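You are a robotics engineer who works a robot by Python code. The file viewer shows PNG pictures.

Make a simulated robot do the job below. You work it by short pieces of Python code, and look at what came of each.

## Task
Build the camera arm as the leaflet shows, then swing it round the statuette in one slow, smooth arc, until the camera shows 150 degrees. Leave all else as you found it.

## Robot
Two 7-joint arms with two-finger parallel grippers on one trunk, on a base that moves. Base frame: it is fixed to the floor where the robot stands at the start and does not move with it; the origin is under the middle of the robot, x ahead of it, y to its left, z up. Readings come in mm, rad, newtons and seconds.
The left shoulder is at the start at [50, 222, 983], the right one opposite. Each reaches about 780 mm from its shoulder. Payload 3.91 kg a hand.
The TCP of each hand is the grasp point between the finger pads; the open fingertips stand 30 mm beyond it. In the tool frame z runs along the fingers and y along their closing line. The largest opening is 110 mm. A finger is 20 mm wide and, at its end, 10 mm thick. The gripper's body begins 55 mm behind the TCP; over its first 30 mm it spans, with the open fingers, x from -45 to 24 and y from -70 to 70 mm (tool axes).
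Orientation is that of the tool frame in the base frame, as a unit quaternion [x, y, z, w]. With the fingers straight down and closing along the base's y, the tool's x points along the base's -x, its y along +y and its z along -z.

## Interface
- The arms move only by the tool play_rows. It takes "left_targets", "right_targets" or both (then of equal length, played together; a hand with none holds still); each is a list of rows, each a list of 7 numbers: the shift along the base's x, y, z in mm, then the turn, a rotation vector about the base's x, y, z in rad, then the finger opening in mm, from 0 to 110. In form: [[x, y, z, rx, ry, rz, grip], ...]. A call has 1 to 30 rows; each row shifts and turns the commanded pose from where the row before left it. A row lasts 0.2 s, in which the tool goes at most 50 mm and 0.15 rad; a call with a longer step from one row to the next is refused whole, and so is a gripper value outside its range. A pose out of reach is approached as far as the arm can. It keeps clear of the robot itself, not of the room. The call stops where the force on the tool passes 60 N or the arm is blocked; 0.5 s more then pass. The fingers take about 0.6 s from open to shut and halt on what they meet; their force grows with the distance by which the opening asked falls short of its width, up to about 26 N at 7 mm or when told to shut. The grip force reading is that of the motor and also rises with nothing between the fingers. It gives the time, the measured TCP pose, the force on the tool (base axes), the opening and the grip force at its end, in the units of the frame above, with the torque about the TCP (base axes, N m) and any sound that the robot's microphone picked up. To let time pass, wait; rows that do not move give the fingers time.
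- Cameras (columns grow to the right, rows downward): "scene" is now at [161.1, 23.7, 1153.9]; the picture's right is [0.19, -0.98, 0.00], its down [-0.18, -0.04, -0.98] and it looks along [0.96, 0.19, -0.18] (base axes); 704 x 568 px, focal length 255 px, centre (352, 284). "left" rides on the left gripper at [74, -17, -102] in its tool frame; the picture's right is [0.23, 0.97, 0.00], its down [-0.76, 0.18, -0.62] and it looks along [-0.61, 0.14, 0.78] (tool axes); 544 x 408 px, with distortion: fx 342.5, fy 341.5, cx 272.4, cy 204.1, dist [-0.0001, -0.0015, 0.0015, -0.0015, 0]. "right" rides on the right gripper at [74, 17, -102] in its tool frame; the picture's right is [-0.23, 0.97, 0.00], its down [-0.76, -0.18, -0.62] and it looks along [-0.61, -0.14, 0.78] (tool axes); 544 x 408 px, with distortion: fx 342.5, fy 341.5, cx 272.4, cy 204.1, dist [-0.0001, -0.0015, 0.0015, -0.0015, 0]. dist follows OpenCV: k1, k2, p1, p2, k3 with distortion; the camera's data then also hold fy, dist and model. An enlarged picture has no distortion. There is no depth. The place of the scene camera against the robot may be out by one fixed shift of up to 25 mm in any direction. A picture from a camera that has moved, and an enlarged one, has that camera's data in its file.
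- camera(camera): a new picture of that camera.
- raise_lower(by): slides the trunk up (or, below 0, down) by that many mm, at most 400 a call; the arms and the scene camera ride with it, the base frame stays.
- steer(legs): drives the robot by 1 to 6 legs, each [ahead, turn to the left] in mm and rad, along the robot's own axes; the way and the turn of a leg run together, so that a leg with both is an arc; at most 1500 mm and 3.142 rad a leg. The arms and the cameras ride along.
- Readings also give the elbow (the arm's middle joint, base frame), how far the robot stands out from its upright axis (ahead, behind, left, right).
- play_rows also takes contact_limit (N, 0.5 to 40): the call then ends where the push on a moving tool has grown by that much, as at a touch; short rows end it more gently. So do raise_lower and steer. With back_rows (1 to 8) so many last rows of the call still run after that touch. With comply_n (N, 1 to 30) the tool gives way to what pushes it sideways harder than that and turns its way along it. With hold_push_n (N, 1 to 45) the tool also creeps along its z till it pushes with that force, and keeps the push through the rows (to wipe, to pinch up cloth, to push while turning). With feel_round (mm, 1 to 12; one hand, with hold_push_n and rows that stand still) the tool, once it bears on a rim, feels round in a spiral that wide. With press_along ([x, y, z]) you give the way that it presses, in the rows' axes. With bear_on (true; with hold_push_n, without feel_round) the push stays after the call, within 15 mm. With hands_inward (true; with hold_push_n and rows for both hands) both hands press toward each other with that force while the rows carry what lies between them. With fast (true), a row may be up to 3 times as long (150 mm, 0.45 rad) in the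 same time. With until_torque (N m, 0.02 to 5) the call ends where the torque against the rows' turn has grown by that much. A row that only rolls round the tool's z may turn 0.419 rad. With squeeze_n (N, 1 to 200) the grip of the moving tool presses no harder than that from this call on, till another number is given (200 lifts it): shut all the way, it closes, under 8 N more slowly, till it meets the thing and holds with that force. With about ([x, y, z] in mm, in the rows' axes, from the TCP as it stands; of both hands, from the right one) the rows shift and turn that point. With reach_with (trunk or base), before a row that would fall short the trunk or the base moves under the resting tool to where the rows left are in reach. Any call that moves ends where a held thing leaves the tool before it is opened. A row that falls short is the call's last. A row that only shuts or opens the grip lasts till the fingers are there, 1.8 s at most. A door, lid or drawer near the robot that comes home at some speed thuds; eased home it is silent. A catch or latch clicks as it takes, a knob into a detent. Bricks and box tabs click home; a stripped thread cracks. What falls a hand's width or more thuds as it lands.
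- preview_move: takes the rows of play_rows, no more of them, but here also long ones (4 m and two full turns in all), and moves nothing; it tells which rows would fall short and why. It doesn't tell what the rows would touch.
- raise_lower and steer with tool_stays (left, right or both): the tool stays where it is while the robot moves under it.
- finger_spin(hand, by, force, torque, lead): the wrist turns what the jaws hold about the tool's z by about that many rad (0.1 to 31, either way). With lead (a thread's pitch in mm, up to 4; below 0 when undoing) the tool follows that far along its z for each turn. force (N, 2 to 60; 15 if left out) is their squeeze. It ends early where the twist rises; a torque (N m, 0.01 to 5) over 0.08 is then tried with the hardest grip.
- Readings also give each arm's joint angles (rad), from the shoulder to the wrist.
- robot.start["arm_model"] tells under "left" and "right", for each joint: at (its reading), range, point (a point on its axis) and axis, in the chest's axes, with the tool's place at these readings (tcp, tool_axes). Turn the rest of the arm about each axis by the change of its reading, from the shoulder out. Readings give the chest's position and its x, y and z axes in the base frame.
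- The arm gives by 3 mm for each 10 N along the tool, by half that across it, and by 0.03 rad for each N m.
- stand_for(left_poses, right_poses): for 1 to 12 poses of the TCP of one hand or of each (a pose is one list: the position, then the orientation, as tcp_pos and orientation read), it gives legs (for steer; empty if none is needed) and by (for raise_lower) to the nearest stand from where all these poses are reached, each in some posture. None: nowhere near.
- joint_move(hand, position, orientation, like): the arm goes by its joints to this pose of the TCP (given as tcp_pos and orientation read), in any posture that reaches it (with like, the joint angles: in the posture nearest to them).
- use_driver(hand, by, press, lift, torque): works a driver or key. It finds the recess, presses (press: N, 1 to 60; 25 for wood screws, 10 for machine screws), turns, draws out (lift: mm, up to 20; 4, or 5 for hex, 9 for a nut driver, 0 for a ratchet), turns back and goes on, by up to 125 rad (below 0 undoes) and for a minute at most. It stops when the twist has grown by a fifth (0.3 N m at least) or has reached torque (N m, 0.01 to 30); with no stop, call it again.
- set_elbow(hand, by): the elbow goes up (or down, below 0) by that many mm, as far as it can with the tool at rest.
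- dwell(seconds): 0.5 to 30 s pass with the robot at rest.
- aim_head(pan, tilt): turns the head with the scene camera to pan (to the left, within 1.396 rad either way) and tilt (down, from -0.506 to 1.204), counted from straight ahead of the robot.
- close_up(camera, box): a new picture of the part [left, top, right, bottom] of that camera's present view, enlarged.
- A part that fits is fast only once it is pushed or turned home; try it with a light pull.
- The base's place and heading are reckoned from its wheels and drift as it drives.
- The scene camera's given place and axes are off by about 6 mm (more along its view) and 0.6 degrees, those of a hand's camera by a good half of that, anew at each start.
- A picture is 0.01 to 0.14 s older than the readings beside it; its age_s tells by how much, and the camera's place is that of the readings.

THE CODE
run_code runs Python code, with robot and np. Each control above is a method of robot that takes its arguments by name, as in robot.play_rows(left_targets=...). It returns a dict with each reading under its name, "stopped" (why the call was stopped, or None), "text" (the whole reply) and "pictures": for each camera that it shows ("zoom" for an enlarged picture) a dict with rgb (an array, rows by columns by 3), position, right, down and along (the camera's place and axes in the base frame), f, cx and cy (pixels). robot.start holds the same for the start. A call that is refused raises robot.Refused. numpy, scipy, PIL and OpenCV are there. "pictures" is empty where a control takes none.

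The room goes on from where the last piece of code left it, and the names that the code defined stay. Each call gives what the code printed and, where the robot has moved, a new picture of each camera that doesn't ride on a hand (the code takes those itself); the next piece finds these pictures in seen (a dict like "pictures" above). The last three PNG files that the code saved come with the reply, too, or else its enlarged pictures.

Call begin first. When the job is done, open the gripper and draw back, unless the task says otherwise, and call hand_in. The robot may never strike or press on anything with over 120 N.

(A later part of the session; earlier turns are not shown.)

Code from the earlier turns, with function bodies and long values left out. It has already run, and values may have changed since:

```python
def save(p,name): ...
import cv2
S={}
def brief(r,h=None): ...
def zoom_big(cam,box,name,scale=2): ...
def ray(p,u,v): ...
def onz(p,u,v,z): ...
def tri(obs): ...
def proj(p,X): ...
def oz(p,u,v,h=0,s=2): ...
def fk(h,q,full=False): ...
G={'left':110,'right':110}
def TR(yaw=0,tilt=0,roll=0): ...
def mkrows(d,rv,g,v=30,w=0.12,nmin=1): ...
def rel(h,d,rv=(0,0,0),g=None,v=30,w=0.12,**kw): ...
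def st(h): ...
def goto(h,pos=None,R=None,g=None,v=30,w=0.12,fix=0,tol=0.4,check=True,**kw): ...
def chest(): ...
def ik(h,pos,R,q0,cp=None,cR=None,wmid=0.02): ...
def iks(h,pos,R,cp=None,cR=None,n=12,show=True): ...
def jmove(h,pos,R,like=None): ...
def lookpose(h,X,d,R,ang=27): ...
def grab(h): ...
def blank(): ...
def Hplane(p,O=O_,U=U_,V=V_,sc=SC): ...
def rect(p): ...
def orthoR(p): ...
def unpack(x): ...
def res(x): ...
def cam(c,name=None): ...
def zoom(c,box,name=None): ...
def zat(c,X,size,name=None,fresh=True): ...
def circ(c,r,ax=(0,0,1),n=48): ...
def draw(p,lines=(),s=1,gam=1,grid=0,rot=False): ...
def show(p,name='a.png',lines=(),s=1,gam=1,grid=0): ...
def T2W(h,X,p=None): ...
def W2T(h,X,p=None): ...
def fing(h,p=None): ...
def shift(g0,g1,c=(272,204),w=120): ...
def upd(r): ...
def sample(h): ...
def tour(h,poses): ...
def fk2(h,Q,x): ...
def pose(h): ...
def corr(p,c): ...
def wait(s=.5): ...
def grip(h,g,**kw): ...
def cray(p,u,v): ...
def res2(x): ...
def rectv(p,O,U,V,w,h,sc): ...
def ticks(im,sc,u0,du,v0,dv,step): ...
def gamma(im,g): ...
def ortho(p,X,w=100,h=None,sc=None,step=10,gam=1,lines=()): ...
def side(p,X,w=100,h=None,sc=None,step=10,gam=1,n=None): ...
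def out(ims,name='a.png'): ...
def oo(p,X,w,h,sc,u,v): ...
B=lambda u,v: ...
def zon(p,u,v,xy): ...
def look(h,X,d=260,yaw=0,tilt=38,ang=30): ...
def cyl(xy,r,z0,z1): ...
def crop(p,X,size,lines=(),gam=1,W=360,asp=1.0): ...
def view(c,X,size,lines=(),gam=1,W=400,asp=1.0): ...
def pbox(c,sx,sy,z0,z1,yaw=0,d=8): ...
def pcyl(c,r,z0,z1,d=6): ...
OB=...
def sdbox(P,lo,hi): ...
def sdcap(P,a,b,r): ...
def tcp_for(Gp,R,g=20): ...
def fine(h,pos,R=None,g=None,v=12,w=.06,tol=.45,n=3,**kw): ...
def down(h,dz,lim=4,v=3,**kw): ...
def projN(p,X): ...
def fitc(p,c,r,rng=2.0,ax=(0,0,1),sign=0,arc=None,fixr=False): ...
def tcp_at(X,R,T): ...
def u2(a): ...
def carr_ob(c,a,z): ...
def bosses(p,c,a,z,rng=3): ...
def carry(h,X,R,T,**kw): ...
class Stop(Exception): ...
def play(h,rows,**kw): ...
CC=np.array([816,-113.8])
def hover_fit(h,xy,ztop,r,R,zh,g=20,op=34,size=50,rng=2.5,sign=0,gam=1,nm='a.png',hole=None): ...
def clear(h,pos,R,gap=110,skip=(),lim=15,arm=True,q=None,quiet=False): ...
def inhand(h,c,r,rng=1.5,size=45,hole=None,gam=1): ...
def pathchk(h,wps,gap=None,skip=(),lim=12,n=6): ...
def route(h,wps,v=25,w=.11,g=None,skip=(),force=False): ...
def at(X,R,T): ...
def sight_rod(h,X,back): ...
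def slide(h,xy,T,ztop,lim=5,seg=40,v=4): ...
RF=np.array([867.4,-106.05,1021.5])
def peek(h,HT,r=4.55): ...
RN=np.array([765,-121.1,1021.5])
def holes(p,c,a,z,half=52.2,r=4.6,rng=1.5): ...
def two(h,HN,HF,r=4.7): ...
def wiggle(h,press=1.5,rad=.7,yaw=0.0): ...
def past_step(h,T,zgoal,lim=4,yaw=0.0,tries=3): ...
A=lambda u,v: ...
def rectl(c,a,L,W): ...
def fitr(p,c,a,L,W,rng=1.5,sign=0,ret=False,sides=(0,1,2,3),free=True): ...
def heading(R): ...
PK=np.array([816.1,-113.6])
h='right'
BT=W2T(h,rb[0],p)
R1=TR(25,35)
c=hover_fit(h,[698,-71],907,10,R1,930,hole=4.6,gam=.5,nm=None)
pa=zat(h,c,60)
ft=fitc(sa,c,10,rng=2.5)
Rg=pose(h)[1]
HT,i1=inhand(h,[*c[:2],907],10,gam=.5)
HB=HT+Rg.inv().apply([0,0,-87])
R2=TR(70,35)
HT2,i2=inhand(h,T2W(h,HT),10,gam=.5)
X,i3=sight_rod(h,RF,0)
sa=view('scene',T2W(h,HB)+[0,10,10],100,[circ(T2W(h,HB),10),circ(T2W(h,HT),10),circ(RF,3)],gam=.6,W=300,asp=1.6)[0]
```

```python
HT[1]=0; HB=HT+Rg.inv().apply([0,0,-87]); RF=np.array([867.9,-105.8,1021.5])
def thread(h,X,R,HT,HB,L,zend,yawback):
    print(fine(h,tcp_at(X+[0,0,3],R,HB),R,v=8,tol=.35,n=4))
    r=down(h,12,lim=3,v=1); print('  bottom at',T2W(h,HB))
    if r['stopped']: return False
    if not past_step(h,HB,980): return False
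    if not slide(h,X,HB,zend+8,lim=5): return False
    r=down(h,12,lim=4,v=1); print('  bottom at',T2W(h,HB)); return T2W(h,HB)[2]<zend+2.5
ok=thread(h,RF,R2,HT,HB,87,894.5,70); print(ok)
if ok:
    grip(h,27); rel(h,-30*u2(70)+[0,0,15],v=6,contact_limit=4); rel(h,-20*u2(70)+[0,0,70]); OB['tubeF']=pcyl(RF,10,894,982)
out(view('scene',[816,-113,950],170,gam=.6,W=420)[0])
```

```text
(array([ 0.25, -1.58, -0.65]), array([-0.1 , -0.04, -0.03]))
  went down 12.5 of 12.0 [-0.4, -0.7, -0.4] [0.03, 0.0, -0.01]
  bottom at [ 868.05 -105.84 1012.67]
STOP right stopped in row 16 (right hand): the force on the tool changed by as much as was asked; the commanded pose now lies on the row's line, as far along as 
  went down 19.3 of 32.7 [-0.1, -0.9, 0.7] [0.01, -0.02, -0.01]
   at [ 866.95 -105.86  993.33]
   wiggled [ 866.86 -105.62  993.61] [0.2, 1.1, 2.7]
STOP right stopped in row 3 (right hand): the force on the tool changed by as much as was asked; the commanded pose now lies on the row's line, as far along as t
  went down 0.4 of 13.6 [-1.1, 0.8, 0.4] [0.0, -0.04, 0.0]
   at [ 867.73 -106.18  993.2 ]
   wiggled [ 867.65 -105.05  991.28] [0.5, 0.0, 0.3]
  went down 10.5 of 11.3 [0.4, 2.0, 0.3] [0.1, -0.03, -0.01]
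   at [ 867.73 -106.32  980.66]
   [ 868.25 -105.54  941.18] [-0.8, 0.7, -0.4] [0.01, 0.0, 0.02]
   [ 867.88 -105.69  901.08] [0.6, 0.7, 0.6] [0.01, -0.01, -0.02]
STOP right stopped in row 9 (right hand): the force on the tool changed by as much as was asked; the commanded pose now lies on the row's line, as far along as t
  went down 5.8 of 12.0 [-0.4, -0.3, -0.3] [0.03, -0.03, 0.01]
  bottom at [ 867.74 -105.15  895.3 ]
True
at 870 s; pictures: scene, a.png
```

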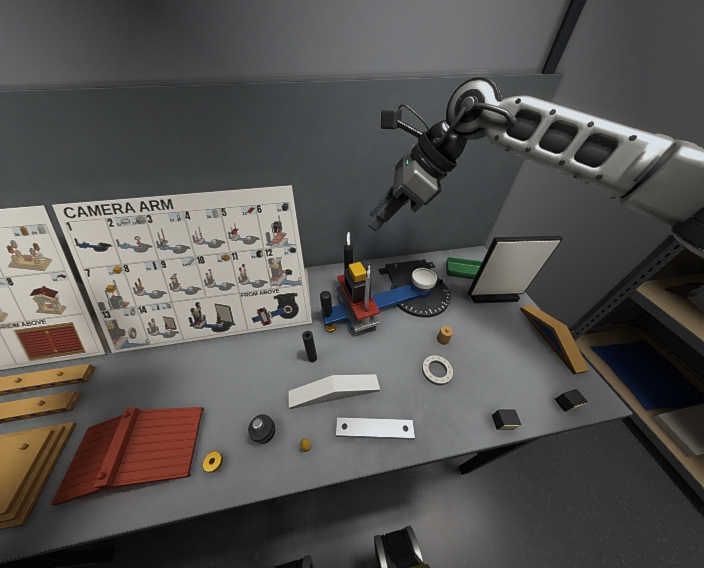

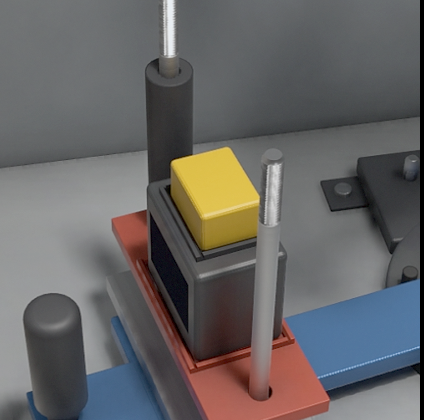

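```python
R1=TR(25,35); clear(h,tcp_for([718,0,896],R1,20),R1,34,skip=['t1'])
route(h,[(np.array([810,-170,1100]),TR(60,35)),(np.array([720,-60,1090]),TR(30,35)),(tcp_for([718,0,1010],R1,20),R1)],g=34)
c=hover_fit(h,[718,0],907,10,R1,930,hole=4.6,gam=.5,nm=None,rng=3.5)
assert np.linalg.norm(c[:2]-[718,0])<4
print(fine(h,tcp_for([*c[:2],896],R1,20),R1,v=5,n=3,contact_limit=3)); grip(h,0,squeeze_n=15); wait(); st(h); del OB['t1']
Rg=pose(h)[1]; HT,i1=inhand(h,[*c[:2],907],10,gam=.5); HT[1]=0; HB=HT+Rg.inv().apply([0,0,-87])
rel(h,[0,0,25],v=6); R2=TR(20,35)
route(h,[at([725,-10,1010],R1,HT),at([735,-40,1130],R1,HT),at(RN+[0,0,87+14]-34*u2(20),R2,HT)],v=20)
fine(h,tcp_at(RN+[0,0,87+4]-34*u2(20),R2,HT),R2,n=1); HT2,i2=inhand(h,T2W(h,HT),10,gam=.5); X,i3=sight_rod(h,RN,0)
sa=view('scene',T2W(h,HB)+[10,10,10],100,[circ(T2W(h,HB),10),circ(T2W(h,HT),10),circ(RN,3)],gam=.6,W=300,asp=1.6)[0]; out([i2,i3,sa])
```

```text
clear right [708.  -5. 912.] []  q=[ 1.24  0.45 -1.8   2.02 -2.62  1.21  1.39] ikerr=0.00
  goto err right [-1.23  1.78  3.48] [-0.23  0.08 -0.04]
  fit (array([719.14,   2.31, 907.  ]), np.float64(10.058843440889968), 1.0)
  hole (array([719.02,   2.59, 907.  ]), np.float64(4.860378810868153), 0.6083333333333333)
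(array([-0.77,  0.3 ,  0.04]), array([ 0.3 , -0.07,  0.45]))
right: p=[709.54  -2.82 912.4 ] F=[0.1, 1.0, 0.3] T=[-0.01, -0.02, -0.01] gap=18.7 gf=15.1 t=882.3
  fit (array([718.86,   1.58, 907.  ]), np.float64(10.055432327403965), 0.7666666666666667) [ 5.15  0.01 10.41]
  fit (array([ 733.05, -133.15, 1111.74]), np.float64(9.771017061455238), 0.7333333333333333) [ 4.83  0.05 10.36]
  rod (array([ 765.26, -121.56, 1021.5 ]), np.float64(3.1740519896518773), 0.8083333333333333)
at 889 s; pictures: scene, a.png
```

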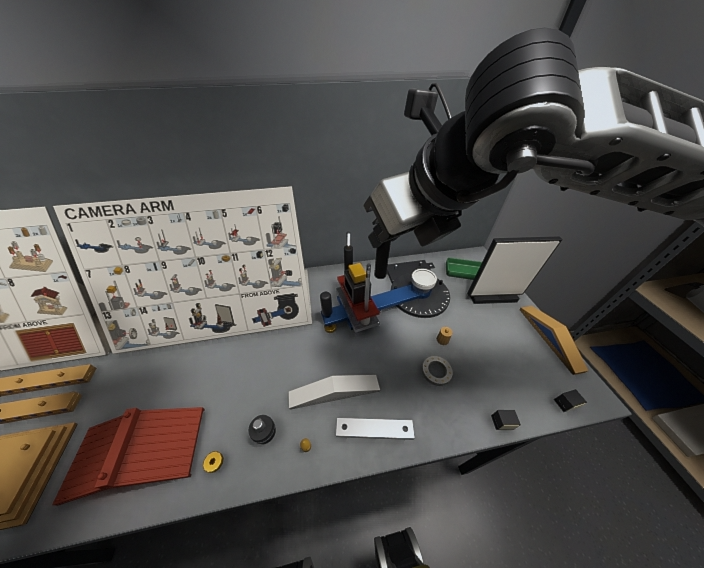

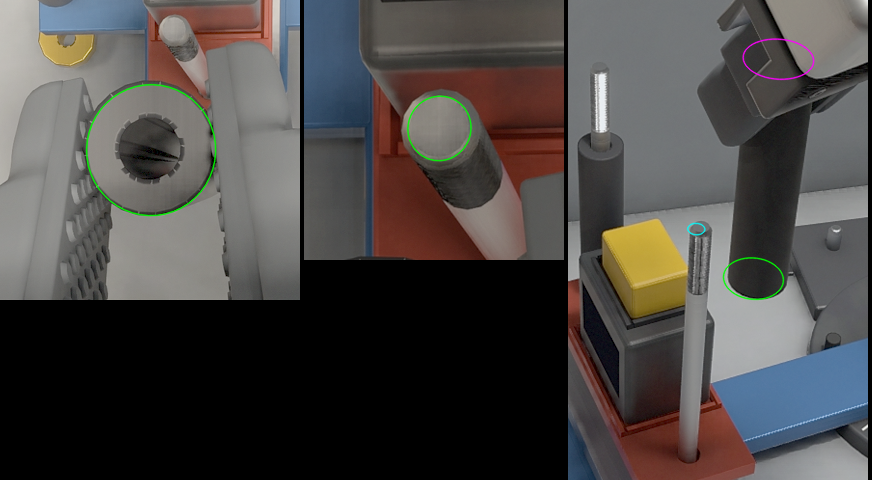

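```python
RN=np.array([765.2,-121.4,1021.5]); clear(h,tcp_at([*RN[:2],982],R2,HT),R2,28)
ok=thread(h,RN,R2,HT,HB,87,894.5,20); print(ok)
if ok:
    grip(h,27); rel(h,-30*u2(20)+[0,0,15],v=6,contact_limit=4); rel(h,-10*u2(20)+[0,0,70]); OB['tubeN']=pcyl(RN,10,894,982)
    R=TR(70,12); route(h,[(np.array([680,-110,1050]),TR(45,20)),(lookpose(h,[562,-90,828],260,R,27),R)],g=70); wait(); print(S['right_joint angles'])
    pa=zat(h,[562,-90,828],200); out([view('scene',[816,-113,950],170,gam=.6,W=360)[0],ortho(pa,[562,-90,828],170,90,4,gam=.8)])
```

```text
clear right [ 756. -125.  988.] [(10, 'rodN', 'f-')]  q=[ 1.25  0.85 -1.51  2.14 -2.37  1.19  1.05] ikerr=0.00
(array([-0.38, -0.41, -0.03]), array([-0.09, -0.47,  0.04]))
  went down 12.0 of 12.0 [0.8, -1.1, 0.4] [-0.07, -0.1, -0.03]
  bottom at [ 762.9  -120.73 1012.49]
STOP right stopped in row 17 (right hand): the force on the tool changed by as much as was asked; the commanded pose now lies on the row's line, as far along as 
  went down 19.7 of 32.5 [-0.2, 0.8, 0.7] [-0.01, 0.04, 0.01]
   at [ 763.82 -120.57  992.77]
   wiggled [ 763.51 -122.11  990.94] [0.3, 0.5, 0.2]
  went down 11.3 of 10.9 [-0.4, -0.3, 0.1] [-0.04, 0.0, -0.01]
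   at [ 763.27 -119.77  979.59]
   [ 765.39 -121.19  940.09] [-2.1, 1.0, 0.8] [0.01, 0.08, 0.01]
   [ 763.67 -121.69  901.26] [0.7, 0.2, -0.2] [0.03, -0.11, 0.01]
STOP right stopped in row 11 (right hand): the force on the tool changed by as much as was asked; the commanded pose now lies on the row's line, as far along as 
  went down 6.4 of 12.0 [1.0, -0.8, -0.1] [0.02, -0.04, -0.01]
  bottom at [ 764.51 -122.15  894.86]
True
[1.136, 0.733, -1.477, 2.381, -2.023, 1.468, 0.396]
at 921 s; pictures: scene, a.png
```

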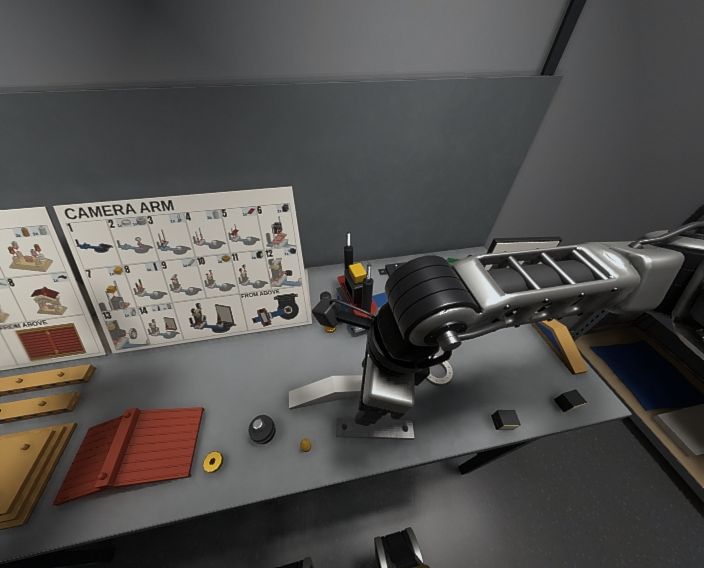

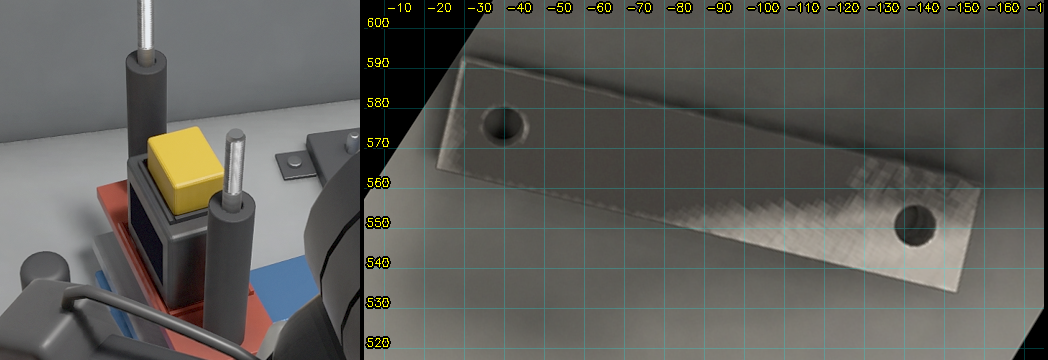

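```python
ca,a,ba=holes(pa,[563.2,-91.5],76.2,829,rng=2); print(ca,a,pa['position'])
R1=TR(a,0); route(h,[(np.array([*(ca[:2]+12*u2(a)[:2]),930]),R1)],g=44); fine(h,[*(ca[:2]+12*u2(a)[:2]),885],R1,n=2)
pb=zat(h,[*ca[:2],828],190); cb,a2,bb=holes(pb,ca,a,829,rng=1.5); print(cb,a2)
for x,y in zip(ba,bb): print(tri([(pa,*proj(pa,x[0])),(pb,*proj(pb,y[0]))]))
out([crop(pa,x[0],24,[circ(x[0],x[1])],W=220,gam=.6)[0] for x in ba]+[crop(pb,x[0],24,[circ(x[0],x[1])],W=220,gam=.6)[0] for x in bb])
```

```text
holes [(array([576.48, -39.7 , 829.  ]), np.float64(4.19), 0.42), (array([ 551.02, -142.25,  829.  ]), np.float64(4.95), 0.96)] spacing 105.67
[563.75 -90.97 829.  ] 76.05549549080501 [ 618.2   -40.69 1072.31]
  goto err right [0.72 2.93 1.35] [ 0.14 -0.34  0.14]
  holes [(array([575.99, -39.87, 829.  ]), np.float64(4.81), 0.73), (array([ 551.46, -142.64,  829.  ]), np.float64(5.03), 0.66)] spacing 105.66
[563.72 -91.26 829.  ] 76.57602577175282
(array([576.35, -39.72, 829.72]), [0.25, 0.25])
(array([ 551.53, -141.85,  829.98]), [0.23, 0.23])
at 924 s; pictures: scene, a.png
```

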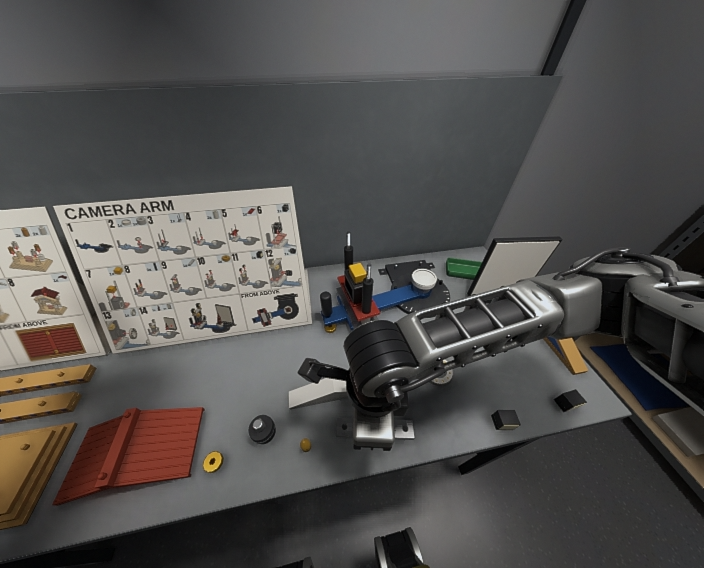

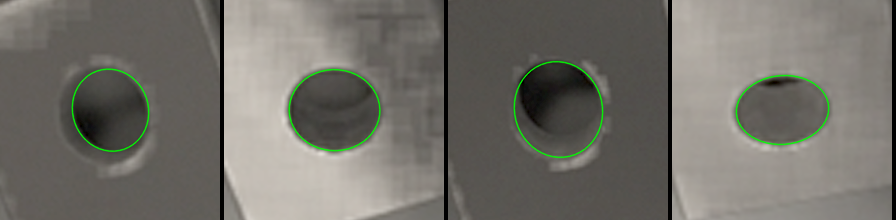

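```python
c=np.array([563.6,-91.3,829]); R1=TR(76.4,0)
print(fine(h,[*c[:2],866],R1,v=5,n=2)); print(fine(h,[*c[:2],852.6],R1,v=3,n=3,tol=.4,contact_limit=3))
grip(h,0,squeeze_n=200); wait(); st(h); del OB['bar']
p=zat(h,c,190); c1,a1,b=holes(p,c,76.4,829.3,rng=1.5,r=4.8); HA=[W2T(h,x[0],p) for x in b]; print(HA)
i1=draw(p,[circ(x[0],x[1]) for x in b],gam=.7); HN=np.array([HA[1][0],0,HA[1][2]]); HF=HN+[104.3,0,0]; PT=(HN+HF)/2
rel(h,[0,0,15],v=4); R2=TR(8.55,0)
route(h,[at([640,-100,940],TR(70,0),PT),at([660,-110,1062],TR(50,0),PT),at([816.5,-113.6,1055],R2,PT)],v=18)
print(fine(h,tcp_at(RN+[0,0,12],R2,HN),R2,v=8,n=4,tol=.35)); print(T2W(h,HN),T2W(h,HF)); out([cv2.resize(i1,None,fx=.7,fy=.7)]+two(h,HN,HF))
```

```text
(array([ 0.54,  0.76, -0.63]), array([-0.1 , -0.14, -0.1 ]))
(array([0.2 , 0.53, 0.18]), array([ 0.04,  0.3 , -0.07]))
right: p=[563.33 -91.25 852.17] F=[-0.9, -0.2, 0.3] T=[0.02, 0.0, 0.0] gap=27.5 gf=26.2 t=930.3
  holes [(array([575.42, -40.49, 829.3 ]), np.float64(5.24), 0.63), (array([ 551.  , -142.36,  829.3 ]), np.float64(5.17), 0.7)] spacing 104.76
[array([52.33, -0.07, 23.23]), array([-52.42,   0.08,  23.27])]
(array([-0.43,  0.68,  1.51]), array([-0.04, -0.42, -0.08]))
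[ 765.48 -122.14 1032.36] [ 868.59 -106.48 1031.62]
at 941 s; pictures: scene, a.png
```

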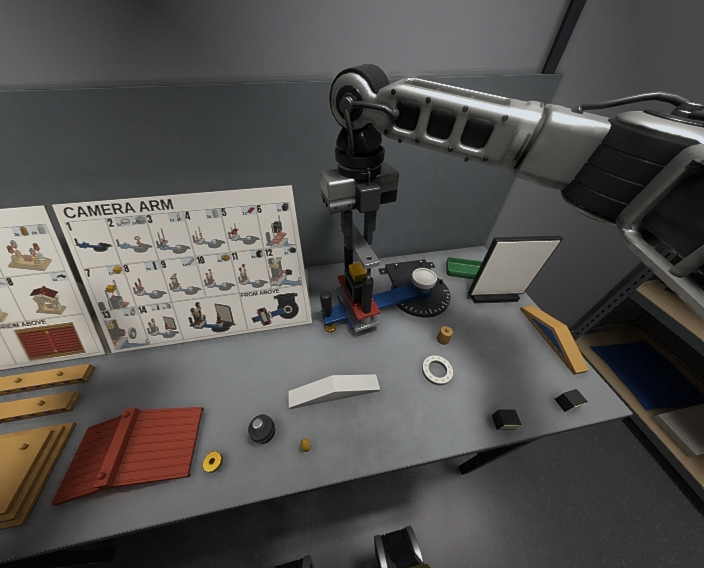

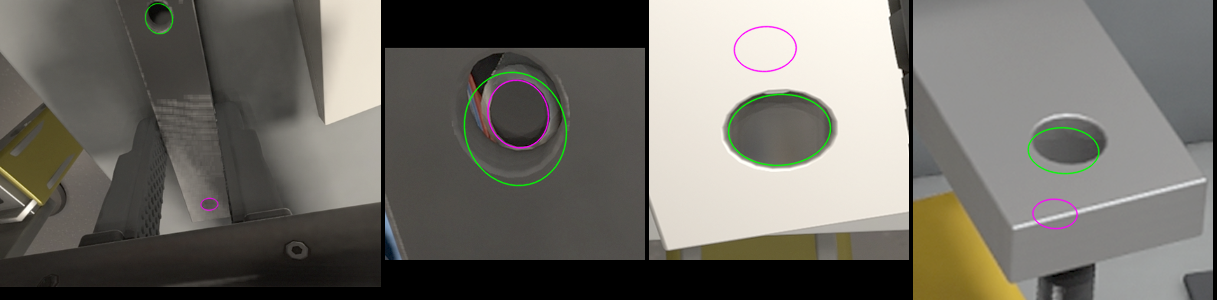

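```python
rel(h,[-.2,.5,0]); r=down(h,13,lim=3,v=1); print(T2W(h,HN),T2W(h,HF))
if not r['stopped']:
    r=down(h,32,lim=4,v=1.2); print(T2W(h,HN),T2W(h,HF))
    for i in range(3):
        if T2W(h,HN)[2]<994: break
        wiggle(h,rad=.7+.3*i,yaw=.004); print('wig',T2W(h,HN),S['right_wrist_force']); r=down(h,12,lim=4,v=1); print(T2W(h,HN),T2W(h,HF))
st(h); out(view('scene',[790,-118,990],110,gam=.6,W=460)[0])
```

```text
STOP right stopped in row 2 (right hand): the force on the tool changed by as much as was asked; the commanded pose now lies on the row's line, as far along as t
  went down 0.7 of 13.0 [-0.3, 0.3, -0.2] [0.01, -0.03, 0.04]
[ 765.82 -121.08 1031.57] [ 868.94 -105.39 1031.14]
right: p=[ 817.76 -113.24 1054.63] F=[-0.3, 0.3, -0.2] T=[0.01, -0.03, 0.04] gap=27.5 gf=25.7 t=942.0
at 942 s; pictures: scene, a.png
```

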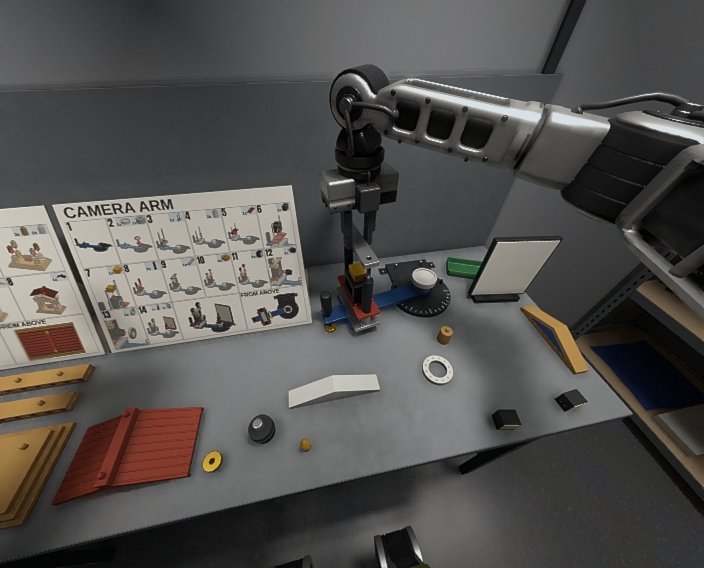

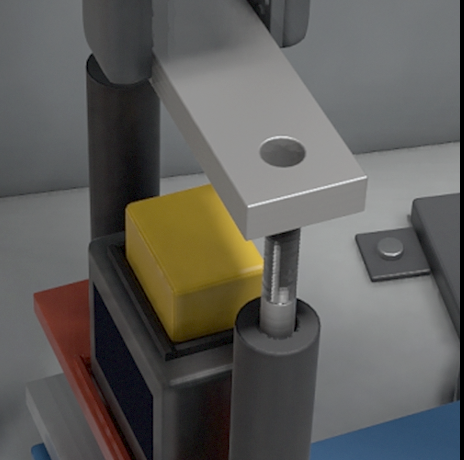

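```python
R=TR(-85,92); pos=lookpose('left',[790,-117,1022],300,R,20); print(pos)
route('left',[(np.array([760,260,1090]),TR(-50,55)),(pos,R)],g=110); wait(); print(S['left_joint angles'])
n_=u2(-81.5); ims=[]
for X in(RF,RN):
    p=zat('left',X,50); ims.append(side(p,X+[0,0,2],36,40,10,step=5,gam=.6,n=n_))
print(p['position']); out(ims)
```

```text
[ 798.98   62.51 1043.41]
[1.152, 0.768, -1.546, 1.445, 0.063, 0.829, -2.014]
[ 803.66  172.57 1111.83]
at 947 s; pictures: scene, a.png
```

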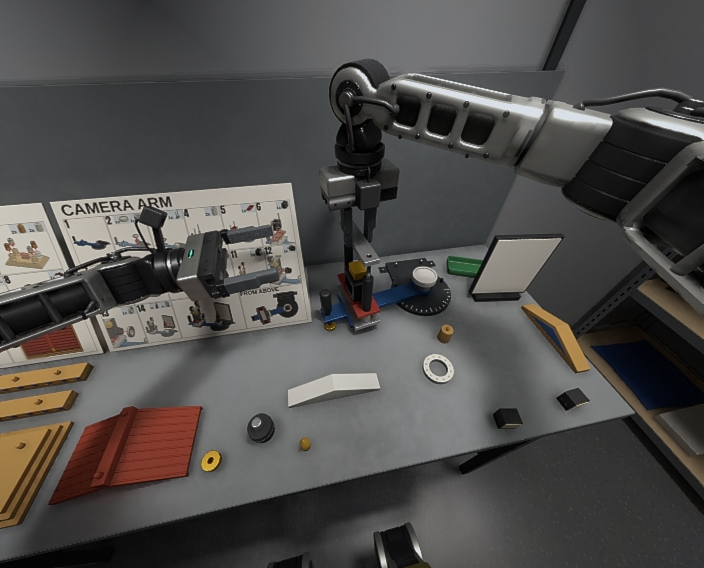

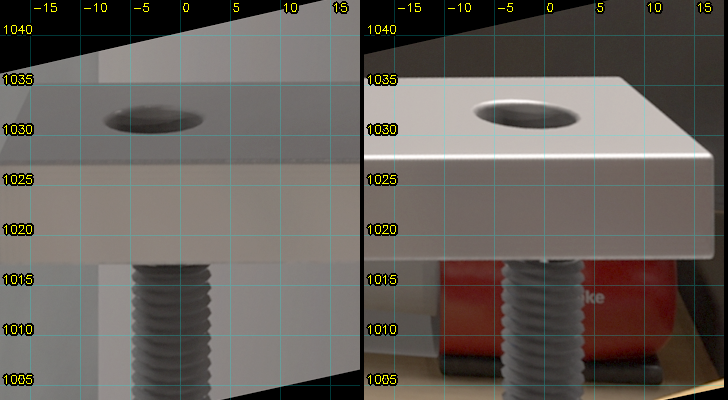

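```python
HN=HN+[1.4,0,-.5]; HF=HF+[1.4,0,-.5]
rel(h,-1.6*u2(8.5)+[0,0,.5]); r=down(h,13,lim=3,v=1); print(T2W(h,HN),T2W(h,HF))
if not r['stopped']:
    r=down(h,32,lim=4,v=1.2); print(T2W(h,HN),T2W(h,HF))
    for i in range(3):
        if T2W(h,HN)[2]<995: break
        wiggle(h,rad=.7+.3*i,yaw=.004); print('wig',T2W(h,HN),S['right_wrist_force']); r=down(h,12,lim=4,v=1); print(T2W(h,HN),T2W(h,HF))
st(h); p=zat('left',[816,-113,995],170); out(side(p,[816,-113,990],150,80,5,gam=.6,n=n_))
```

```text
went down 12.1 of 13.0 [-1.0, -0.2, -1.5] [-0.01, -0.01, 0.0]
[ 766.36 -121.23 1021.47] [ 869.49 -105.65 1020.86]
STOP right stopped in row 18 (right hand): the force on the tool changed by as much as was asked; the commanded pose now lies on the row's line, as far along as 
  went down 19.0 of 32.0 [-0.5, -0.2, 0.2] [0.04, -0.07, -0.02]
[ 766.43 -120.33 1002.32] [ 869.58 -104.91 1002.13]
wig [ 764.84 -121.2  1000.08] [1.0, -0.7, -0.7]
STOP right stopped in row 12 (right hand): the force on the tool changed by as much as was asked; the commanded pose now lies on the row's line, as far along as 
  went down 7.4 of 12.0 [-0.6, -0.7, -0.1] [0.0, -0.01, 0.01]
[ 766.09 -120.9   992.36] [ 869.23 -105.37  992.79]
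right: p=[ 816.46 -113.3  1015.34] F=[-0.6, -0.7, -0.1] T=[0.0, -0.01, 0.01] gap=27.5 gf=25.9 t=962.4
at 962 s; pictures: scene, a.png
```

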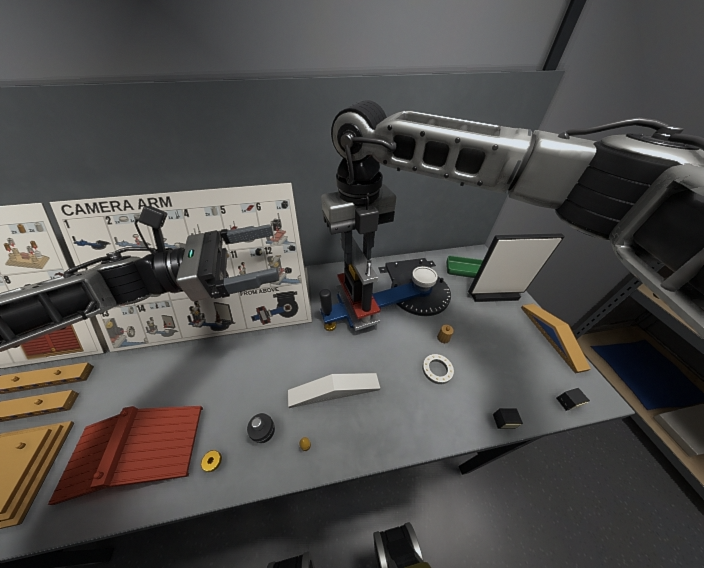

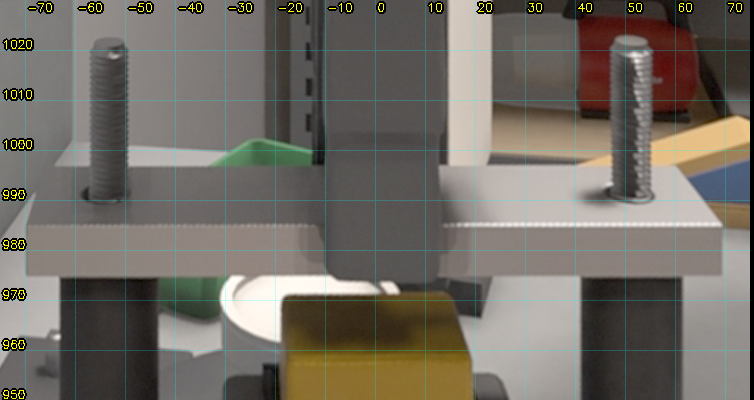

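```python
grip(h,40); rel(h,[0,0,20],v=6); rel(h,[0,0,60]); OB['bar']=pbox(CC,132,28,981,991.5,8.5)
route('left',[(np.array([800,260,1110]),TR(-70,70)),(np.array([720,480,1100]),TR(-20,25))])
R=TR(40,25); route(h,[(np.array([700,-60,1080]),TR(25,10)),(lookpose(h,[568,173,834],230,R,27),R)],g=44); wait(); print(S['right_joint angles'])
pa=zat(h,[568,173,834],60); fa=fitc(pa,[568,173,834],4.6,rng=2); fo=fitc(pa,fa[0],13.2,rng=1.2); print(fa,fo,pa['position'])
upd(robot.aim_head(pan=0.6,tilt=1.0)); wait()
out([ortho(pa,[568,173,834],40,40,9,step=5,lines=[circ(fa[0],fa[1]),circ(fo[0],fo[1])])])
```

```text
[1.279, -0.14, -1.77, 1.918, -2.323, 1.452, 1.433]
(array([568.04, 172.21, 834.  ]), np.float64(4.613558644078442), 0.65) (array([568.37, 172.18, 834.  ]), np.float64(13.189143523850616), 0.65) [ 594.14  151.16 1054.93]
at 977 s; pictures: scene, a.png
```

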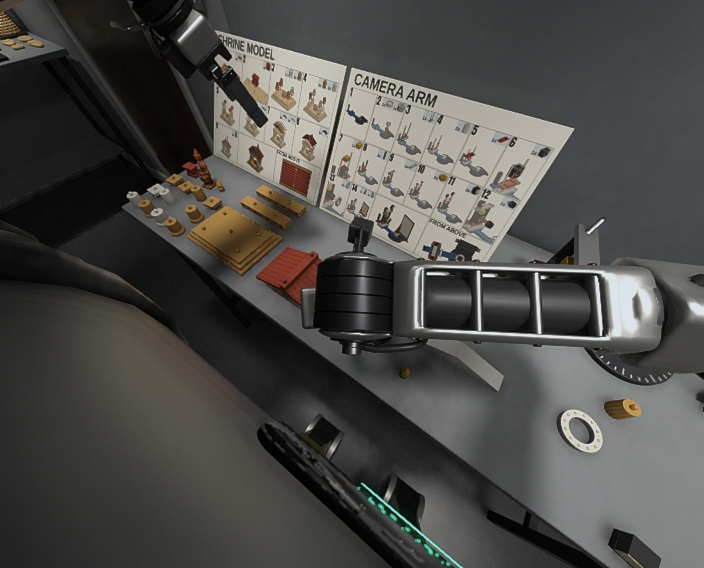

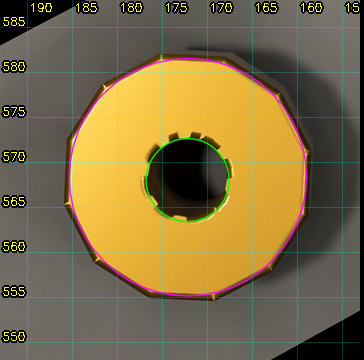

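```python
c=np.array([568.3,172.2,834]); R1=TR(55.5,0); clear(h,[*c[:2],853.5],R1,40,skip=['nut1'])
route(h,[(np.array([*c[:2],900]),R1)],g=40); print(fine(h,[*c[:2],868],R1,v=6,n=2)); print(fine(h,[*c[:2],853.5],R1,v=3,n=4,tol=.35,contact_limit=3))
grip(h,0,squeeze_n=15); wait(); st(h); del OB['nut1']; zg=pose(h)[0][2]
p=zat(h,c,50); f=fitc(p,c,4.65,rng=1.2); f2=fitc(p,c,13.2,rng=1.2,arc=None); print(f,W2T(h,f[0],p),f2,W2T(h,f2[0],p),W2T(h,c)); i1=crop(p,c,36,[circ(f[0],f[1]),circ(f2[0],f2[1])],W=300)[0]
NT=W2T(h,c); NT[1]=0; NB=np.array([NT[0],0,zg-820])
rel(h,[0,0,20],v=6); R2=TR(8.5,0)
route(h,[at([640,100,1000],TR(40,0),NB),at([700,-20,1060],TR(20,0),NB),at(RN+[0,0,25],R2,NB)],v=25)
R=TR(-85,92); route('left',[(np.array([790,260,1110]),TR(-60,60)),(lookpose('left',[790,-117,1022],330,R,20),R)],g=110)
print(fine(h,tcp_at(RN+[0,0,3],R2,NB),R2,v=6,n=4,tol=.35)); upd(robot.aim_head(pan=-0.3,tilt=0.6)); wait(); print(S['text'].split('\n')[15:18])
def sides(X,w=40,hh=44,dz=2,gam=.6):
    p=zat('left',X+[0,0,dz],w*1.5); q=zat('scene',X+[0,0,dz],w*1.5)
    return [side(p,X+[0,0,dz],w,hh,320/w,step=5,gam=gam),side(q,X+[0,0,dz],w,hh,320/w,step=5,gam=gam)]
out([i1]+sides(RN))
```

```text
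clear right [568. 172. 854.] [(3, 'table', 'f-'), (10, 'roof', 'F-')]  q=[ 1.11 -0.31 -1.77  1.36 -1.99  1.44  0.78] ikerr=0.00
(array([-0.4 ,  0.05, -0.39]), array([-0.02, -0.03, -0.2 ]))
(array([-0.11,  0.03,  0.08]), array([ 0.07,  0.04, -0.18]))
right: p=[567.57 171.98 853.43] F=[0.8, 0.4, 0.4] T=[-0.03, 0.01, 0.01] gap=26.3 gf=15.5 t=986.7
(array([567.6 , 172.31, 834.  ]), np.float64(4.656518885213881), 0.6) [ 0.3  -0.27 19.8 ] (array([567.37, 172.31, 834.  ]), np.float64(13.635505011241769), 0.4583333333333333) [ 0.17 -0.46 19.8 ] [ 0.61  0.46 19.43]
  goto err right [-3.07  1.99 -0.73] [-0.07 -0.26  0.36]
(array([ 0.38, -0.76,  1.28]), array([-0.03,  0.05, -0.12]))
['right_finger_gap: 26.3', 'right_grip_force: 15.1', 'right_joint angles: [1.527, 0.569, -1.429, 1.665, -1.597, 1.689, 0.942]']
at 1004 s; pictures: scene, a.png
```

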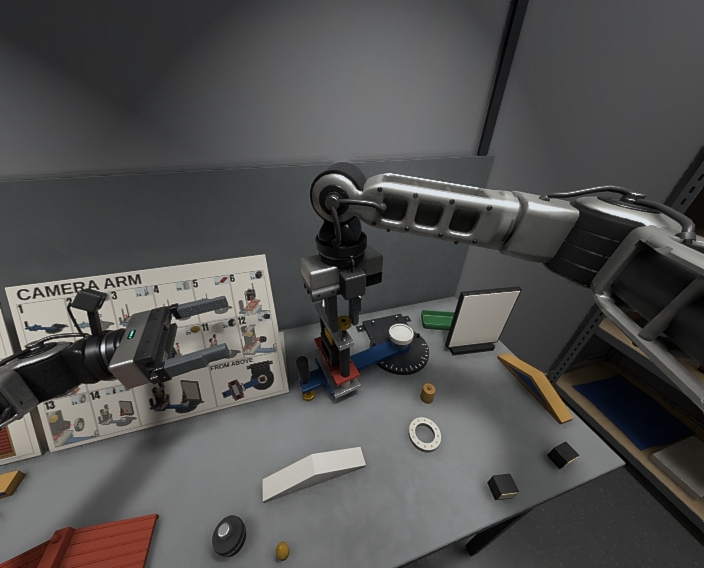

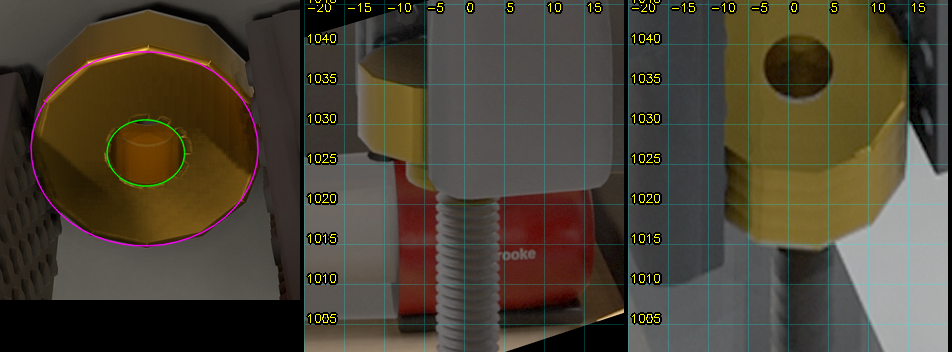

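```python
r=down(h,12,lim=4,v=.8); wait(); st(h); print(T2W(h,NB)); print([l for l in S['text'].split('\n') if 'allow' in l]); out(sides(RN,dz=-3))
```

```text
went down 12.4 of 12.0 [-0.4, -0.2, -0.6] [-0.01, 0.01, -0.01]
right: p=[ 764.5  -122.17 1044.58] F=[1.0, 0.3, -0.6] T=[0.02, -0.02, 0.02] gap=26.3 gf=15.5 t=1007.3
[ 765.11 -122.09 1011.16]
[]
at 1007 s; pictures: scene, a.png
```

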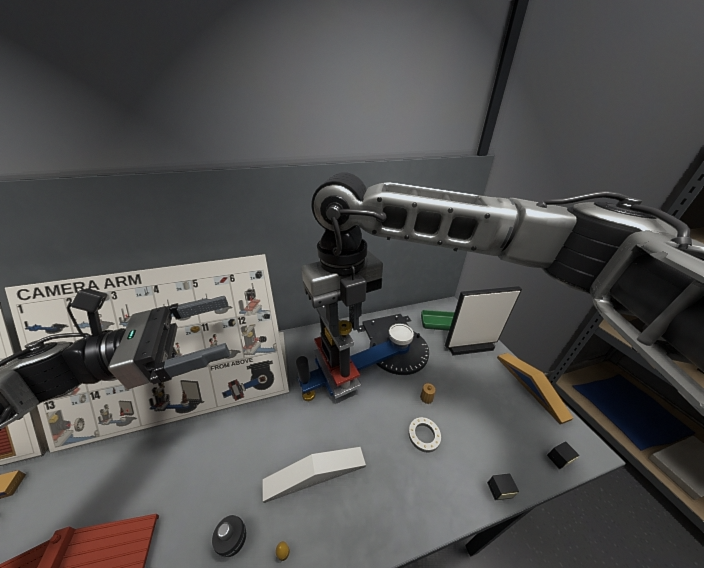

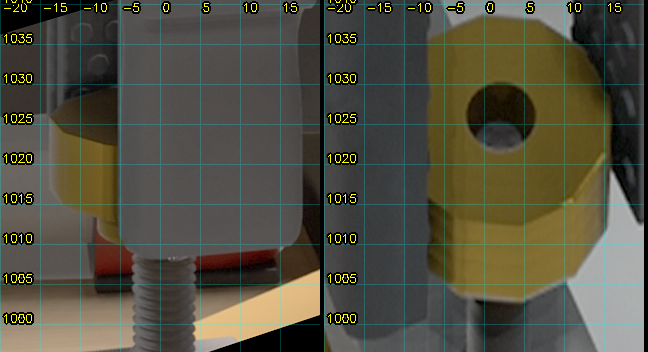

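```python
r=down(h,24,lim=4,v=.8); wait(); st(h); print(T2W(h,NB)); out(sides(np.r_[RN[:2],1000],dz=0))
```

```text
STOP right stopped in row 20 (right hand): the force on the tool changed by as much as was asked; the commanded pose now lies on the row's line, as far along as 
  went down 13.7 of 24.0 [0.4, 0.2, -0.3] [-0.01, 0.0, -0.03]
right: p=[ 764.4  -122.33 1030.86] F=[0.2, -0.3, 0.7] T=[-0.01, -0.02, -0.05] gap=25.3 gf=15.4 t=1012.4
[ 765.05 -122.21  997.43]
at 1012 s; pictures: scene, a.png
```

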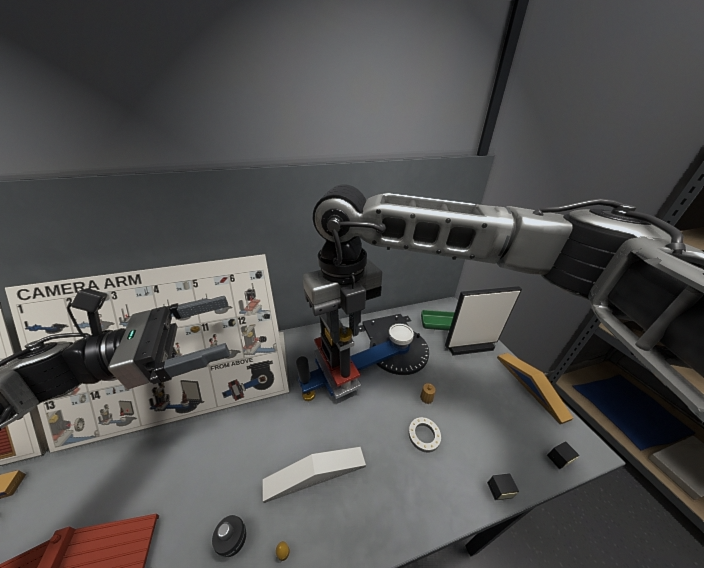

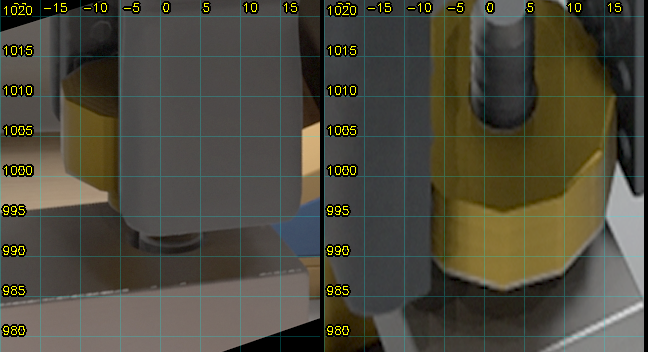

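```python
r=upd(robot.finger_spin(hand='right',by=6.3,force=15,lead=1.25)); print(r['text'][-700:]); st(h); print(heading(pose(h)[1])-180)
out(sides(np.r_[RN[:2],1000],dz=0))
```

```text
left_elbow: [540.8, 424.8, 1108.4]
right_tcp_pos: [766.0, -121.3, 1029.4]
right_orientation: [0.998, 0.06, -0.002, -0.002]
right_wrist_force: [0.6, 0.3, 0.9]
right_mean force: [-0.04, 0.09, -0.12]
right_torque: [0.0, -0.02, -0.02]
right_finger_gap: 40.3
right_grip_force: 0.0
right_joint angles: [1.414, 0.565, -1.368, 1.662, -1.686, 1.698, 0.955]
right_elbow: [612.5, -364.9, 1182.6]
trunk travel left (down, up): [-463.0, 19.0]
robot x, y, heading: [301.5, 3.3, -0.005]
stands out: [565.0, 293.0, 493.0, 431.0]
chest position: [302.2, 0.2, 1221.6]
chest axes: [[1.0, 0.0007, 0.0], [-0.0007, 1.0, 0.0], [0.0, 0.0, 1.0]]
head pan, tilt: [-0.3, 0.602]
stops so far: 1
fingers rolled: 6.301
strokes: 4
right: p=[ 765.28 -121.47 1029.36] F=[0.6, 0.3, 0.9] T=[0.0, -0.02, -0.02] gap=40.3 gf=0.0 t=1037.4
-173.04163441023877
at 1037 s; pictures: scene, a.png
```

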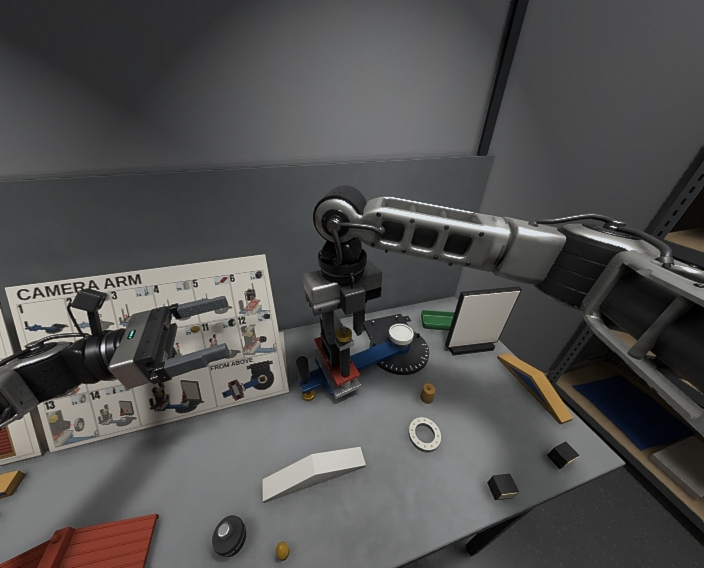

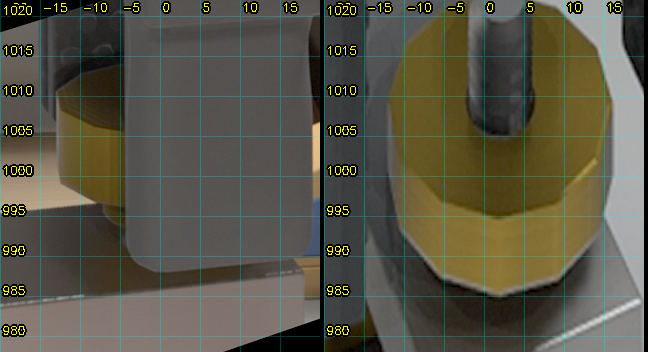

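```python
def spin(h,**kw):
    r=upd(robot.finger_spin(hand=h,**kw)); L=r['text'].split('\n'); print(r['stopped'],[l for l in L if not l.startswith(('left','right','clock','trunk','robot x','stands','chest','head','stops so'))]); G[h]=S[h+'_finger_gap']; st(h); return r
r=spin(h,by=31,force=15,lead=1.25); out(sides(np.r_[RN[:2],1000],dz=0))
```

```text
it turns too hard, or the strokes slip, at about 0.23 N m ['fingers rolled: 20.141', 'strokes: 10', 'stopped: it turns too hard, or the strokes slip, at about 0.23 N m']
right: p=[ 764.97 -120.78 1024.56] F=[0.0, 0.5, 0.4] T=[0.0, 0.01, -0.02] gap=40.3 gf=0.0 t=1118.4
at 1118 s; pictures: scene, a.png
```

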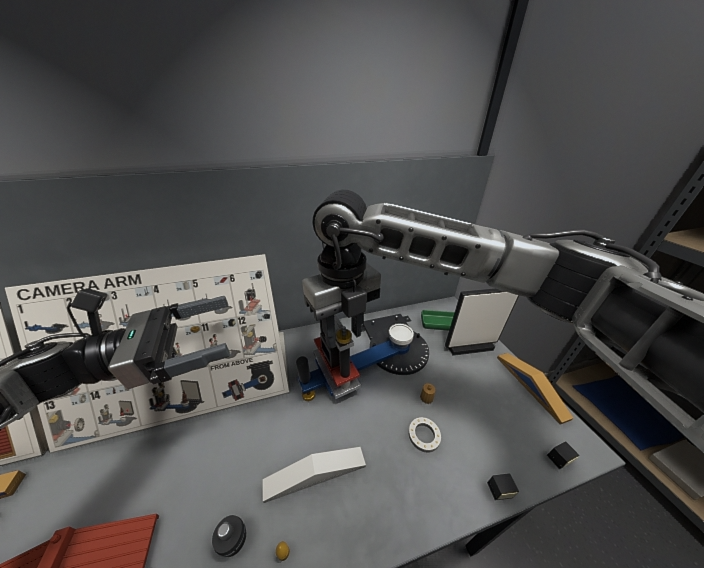

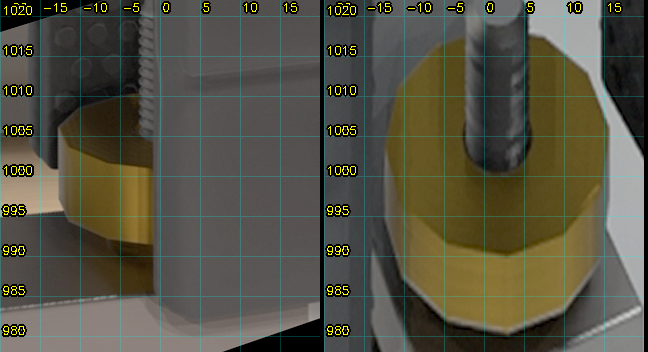

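```python
G[h]=40; rel(h,[0,0,20],v=6); rel(h,[0,0,60]); route(h,[(np.array([720,-330,1120]),TR(10,10))])
OB['nutN']=pcyl(RN,14,991,1006)
R=TR(-85,100); route('left',[(lookpose('left',[765,-121,995],300,R,16),R)]); wait()
p=zat('left',[765,-121,997],70); i1=side(p,[765,-121,998],50,36,8,step=5,gam=.6); print(p['position'])
h='left'; R1=TR(-8,45); NC=np.array([783.5,-45,834])
route(h,[(np.array([760,100,1030]),TR(-50,60)),(tcp_for(NC+[-45,6,130],R1,24),R1),(tcp_for(NC+[-45,6,65],R1,24),R1)],g=36); wait(); print(S['left_joint angles'])
pa=zat(h,NC,90); f=fitc(pa,NC,13.5,rng=2,arc=(100,260),fixr=True); print(f,pa['position'])
out([i1,ortho(pa,NC,70,60,7,step=5,lines=[circ(f[0],f[1])],gam=.8)])
```

```text
[ 776.41  180.1  1025.13]
  path {'red': (7, 'f+')} 
  goto err left [-2.28 -1.39  3.55] [ 0.31 -0.12 -0.08]
[1.513, 0.068, -2.122, 1.894, 0.524, -1.351, -1.084]
(array([785.28, -44.82, 834.  ]), 13.5, 0.6222222222222222) [ 697.67  -16.94 1042.3 ]
at 1130 s; pictures: scene, a.png
```

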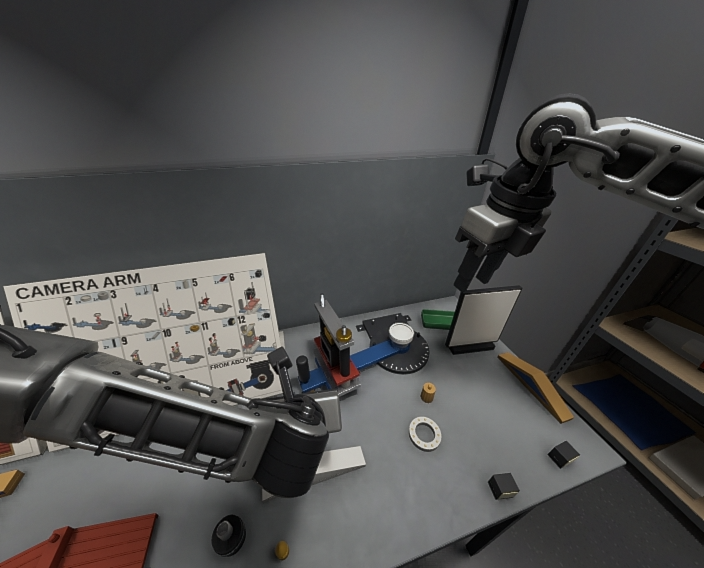

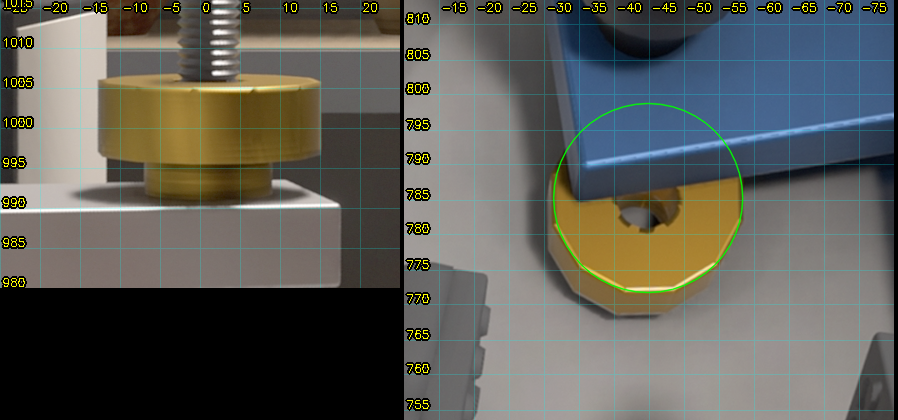

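```python
ac=np.array([785,-35])+20*u2(8.55)[:2]+130*u2(-81.45)[:2]
OB['arm']=np.vstack([pbox(ac,40,260,835,847,8.55,d=3),pbox([816.3,-113.7],90,64,835,847,8.55)])
NC=np.array([785.3,-44.8,834])
for tilt in(18,25):
  for yaw in(-6,0):
    R=TR(yaw,tilt); lo=R.apply([-10,0,30]); fw=R.apply([10,0,30]); tc=np.r_[NC[:2]+2.0*u2(yaw)[:2]-fw[:2],822-lo[2]]
    print(tilt,yaw,end=' '); clear(h,tc,R,33,lim=12)
```

```text
18 -6 clear left [769. -43. 854.] [(2, 'table', 'f-'), (5, 'arm', 'f+'), (8, 'red', 'body'), (12, 'tubeN', 'body')]  q=[ 1.36  0.05 -1.94  1.37  1.09 -1.1  -1.71] ikerr=0.00
18 0 clear left [769. -45. 854.] [(2, 'table', 'f-'), (4, 'arm', 'f+'), (6, 'red', 'body'), (8, 'cambody', 'body'), (10, 'tubeN', 'body')]  q=[ 1.36  0.02 -1.94  1.35  1.09 -1.13 -1.61] ikerr=0.00
25 -6 clear left [766. -43. 853.] [(2, 'table', 'f-'), (5, 'arm', 'f+'), (9, 'red', 'body')]  q=[ 1.35  0.06 -1.97  1.46  0.9  -1.1  -1.55] ikerr=0.00
25 0 clear left [766. -45. 853.] [(2, 'table', 'f+'), (3, 'arm', 'f+'), (7, 'red', 'body'), (10, 'tubeN', 'body')]  q=[ 1.35  0.03 -1.97  1.43  0.91 -1.15 -1.46] ikerr=0.00
at 1130 s; pictures: none, as the robot has not moved
```

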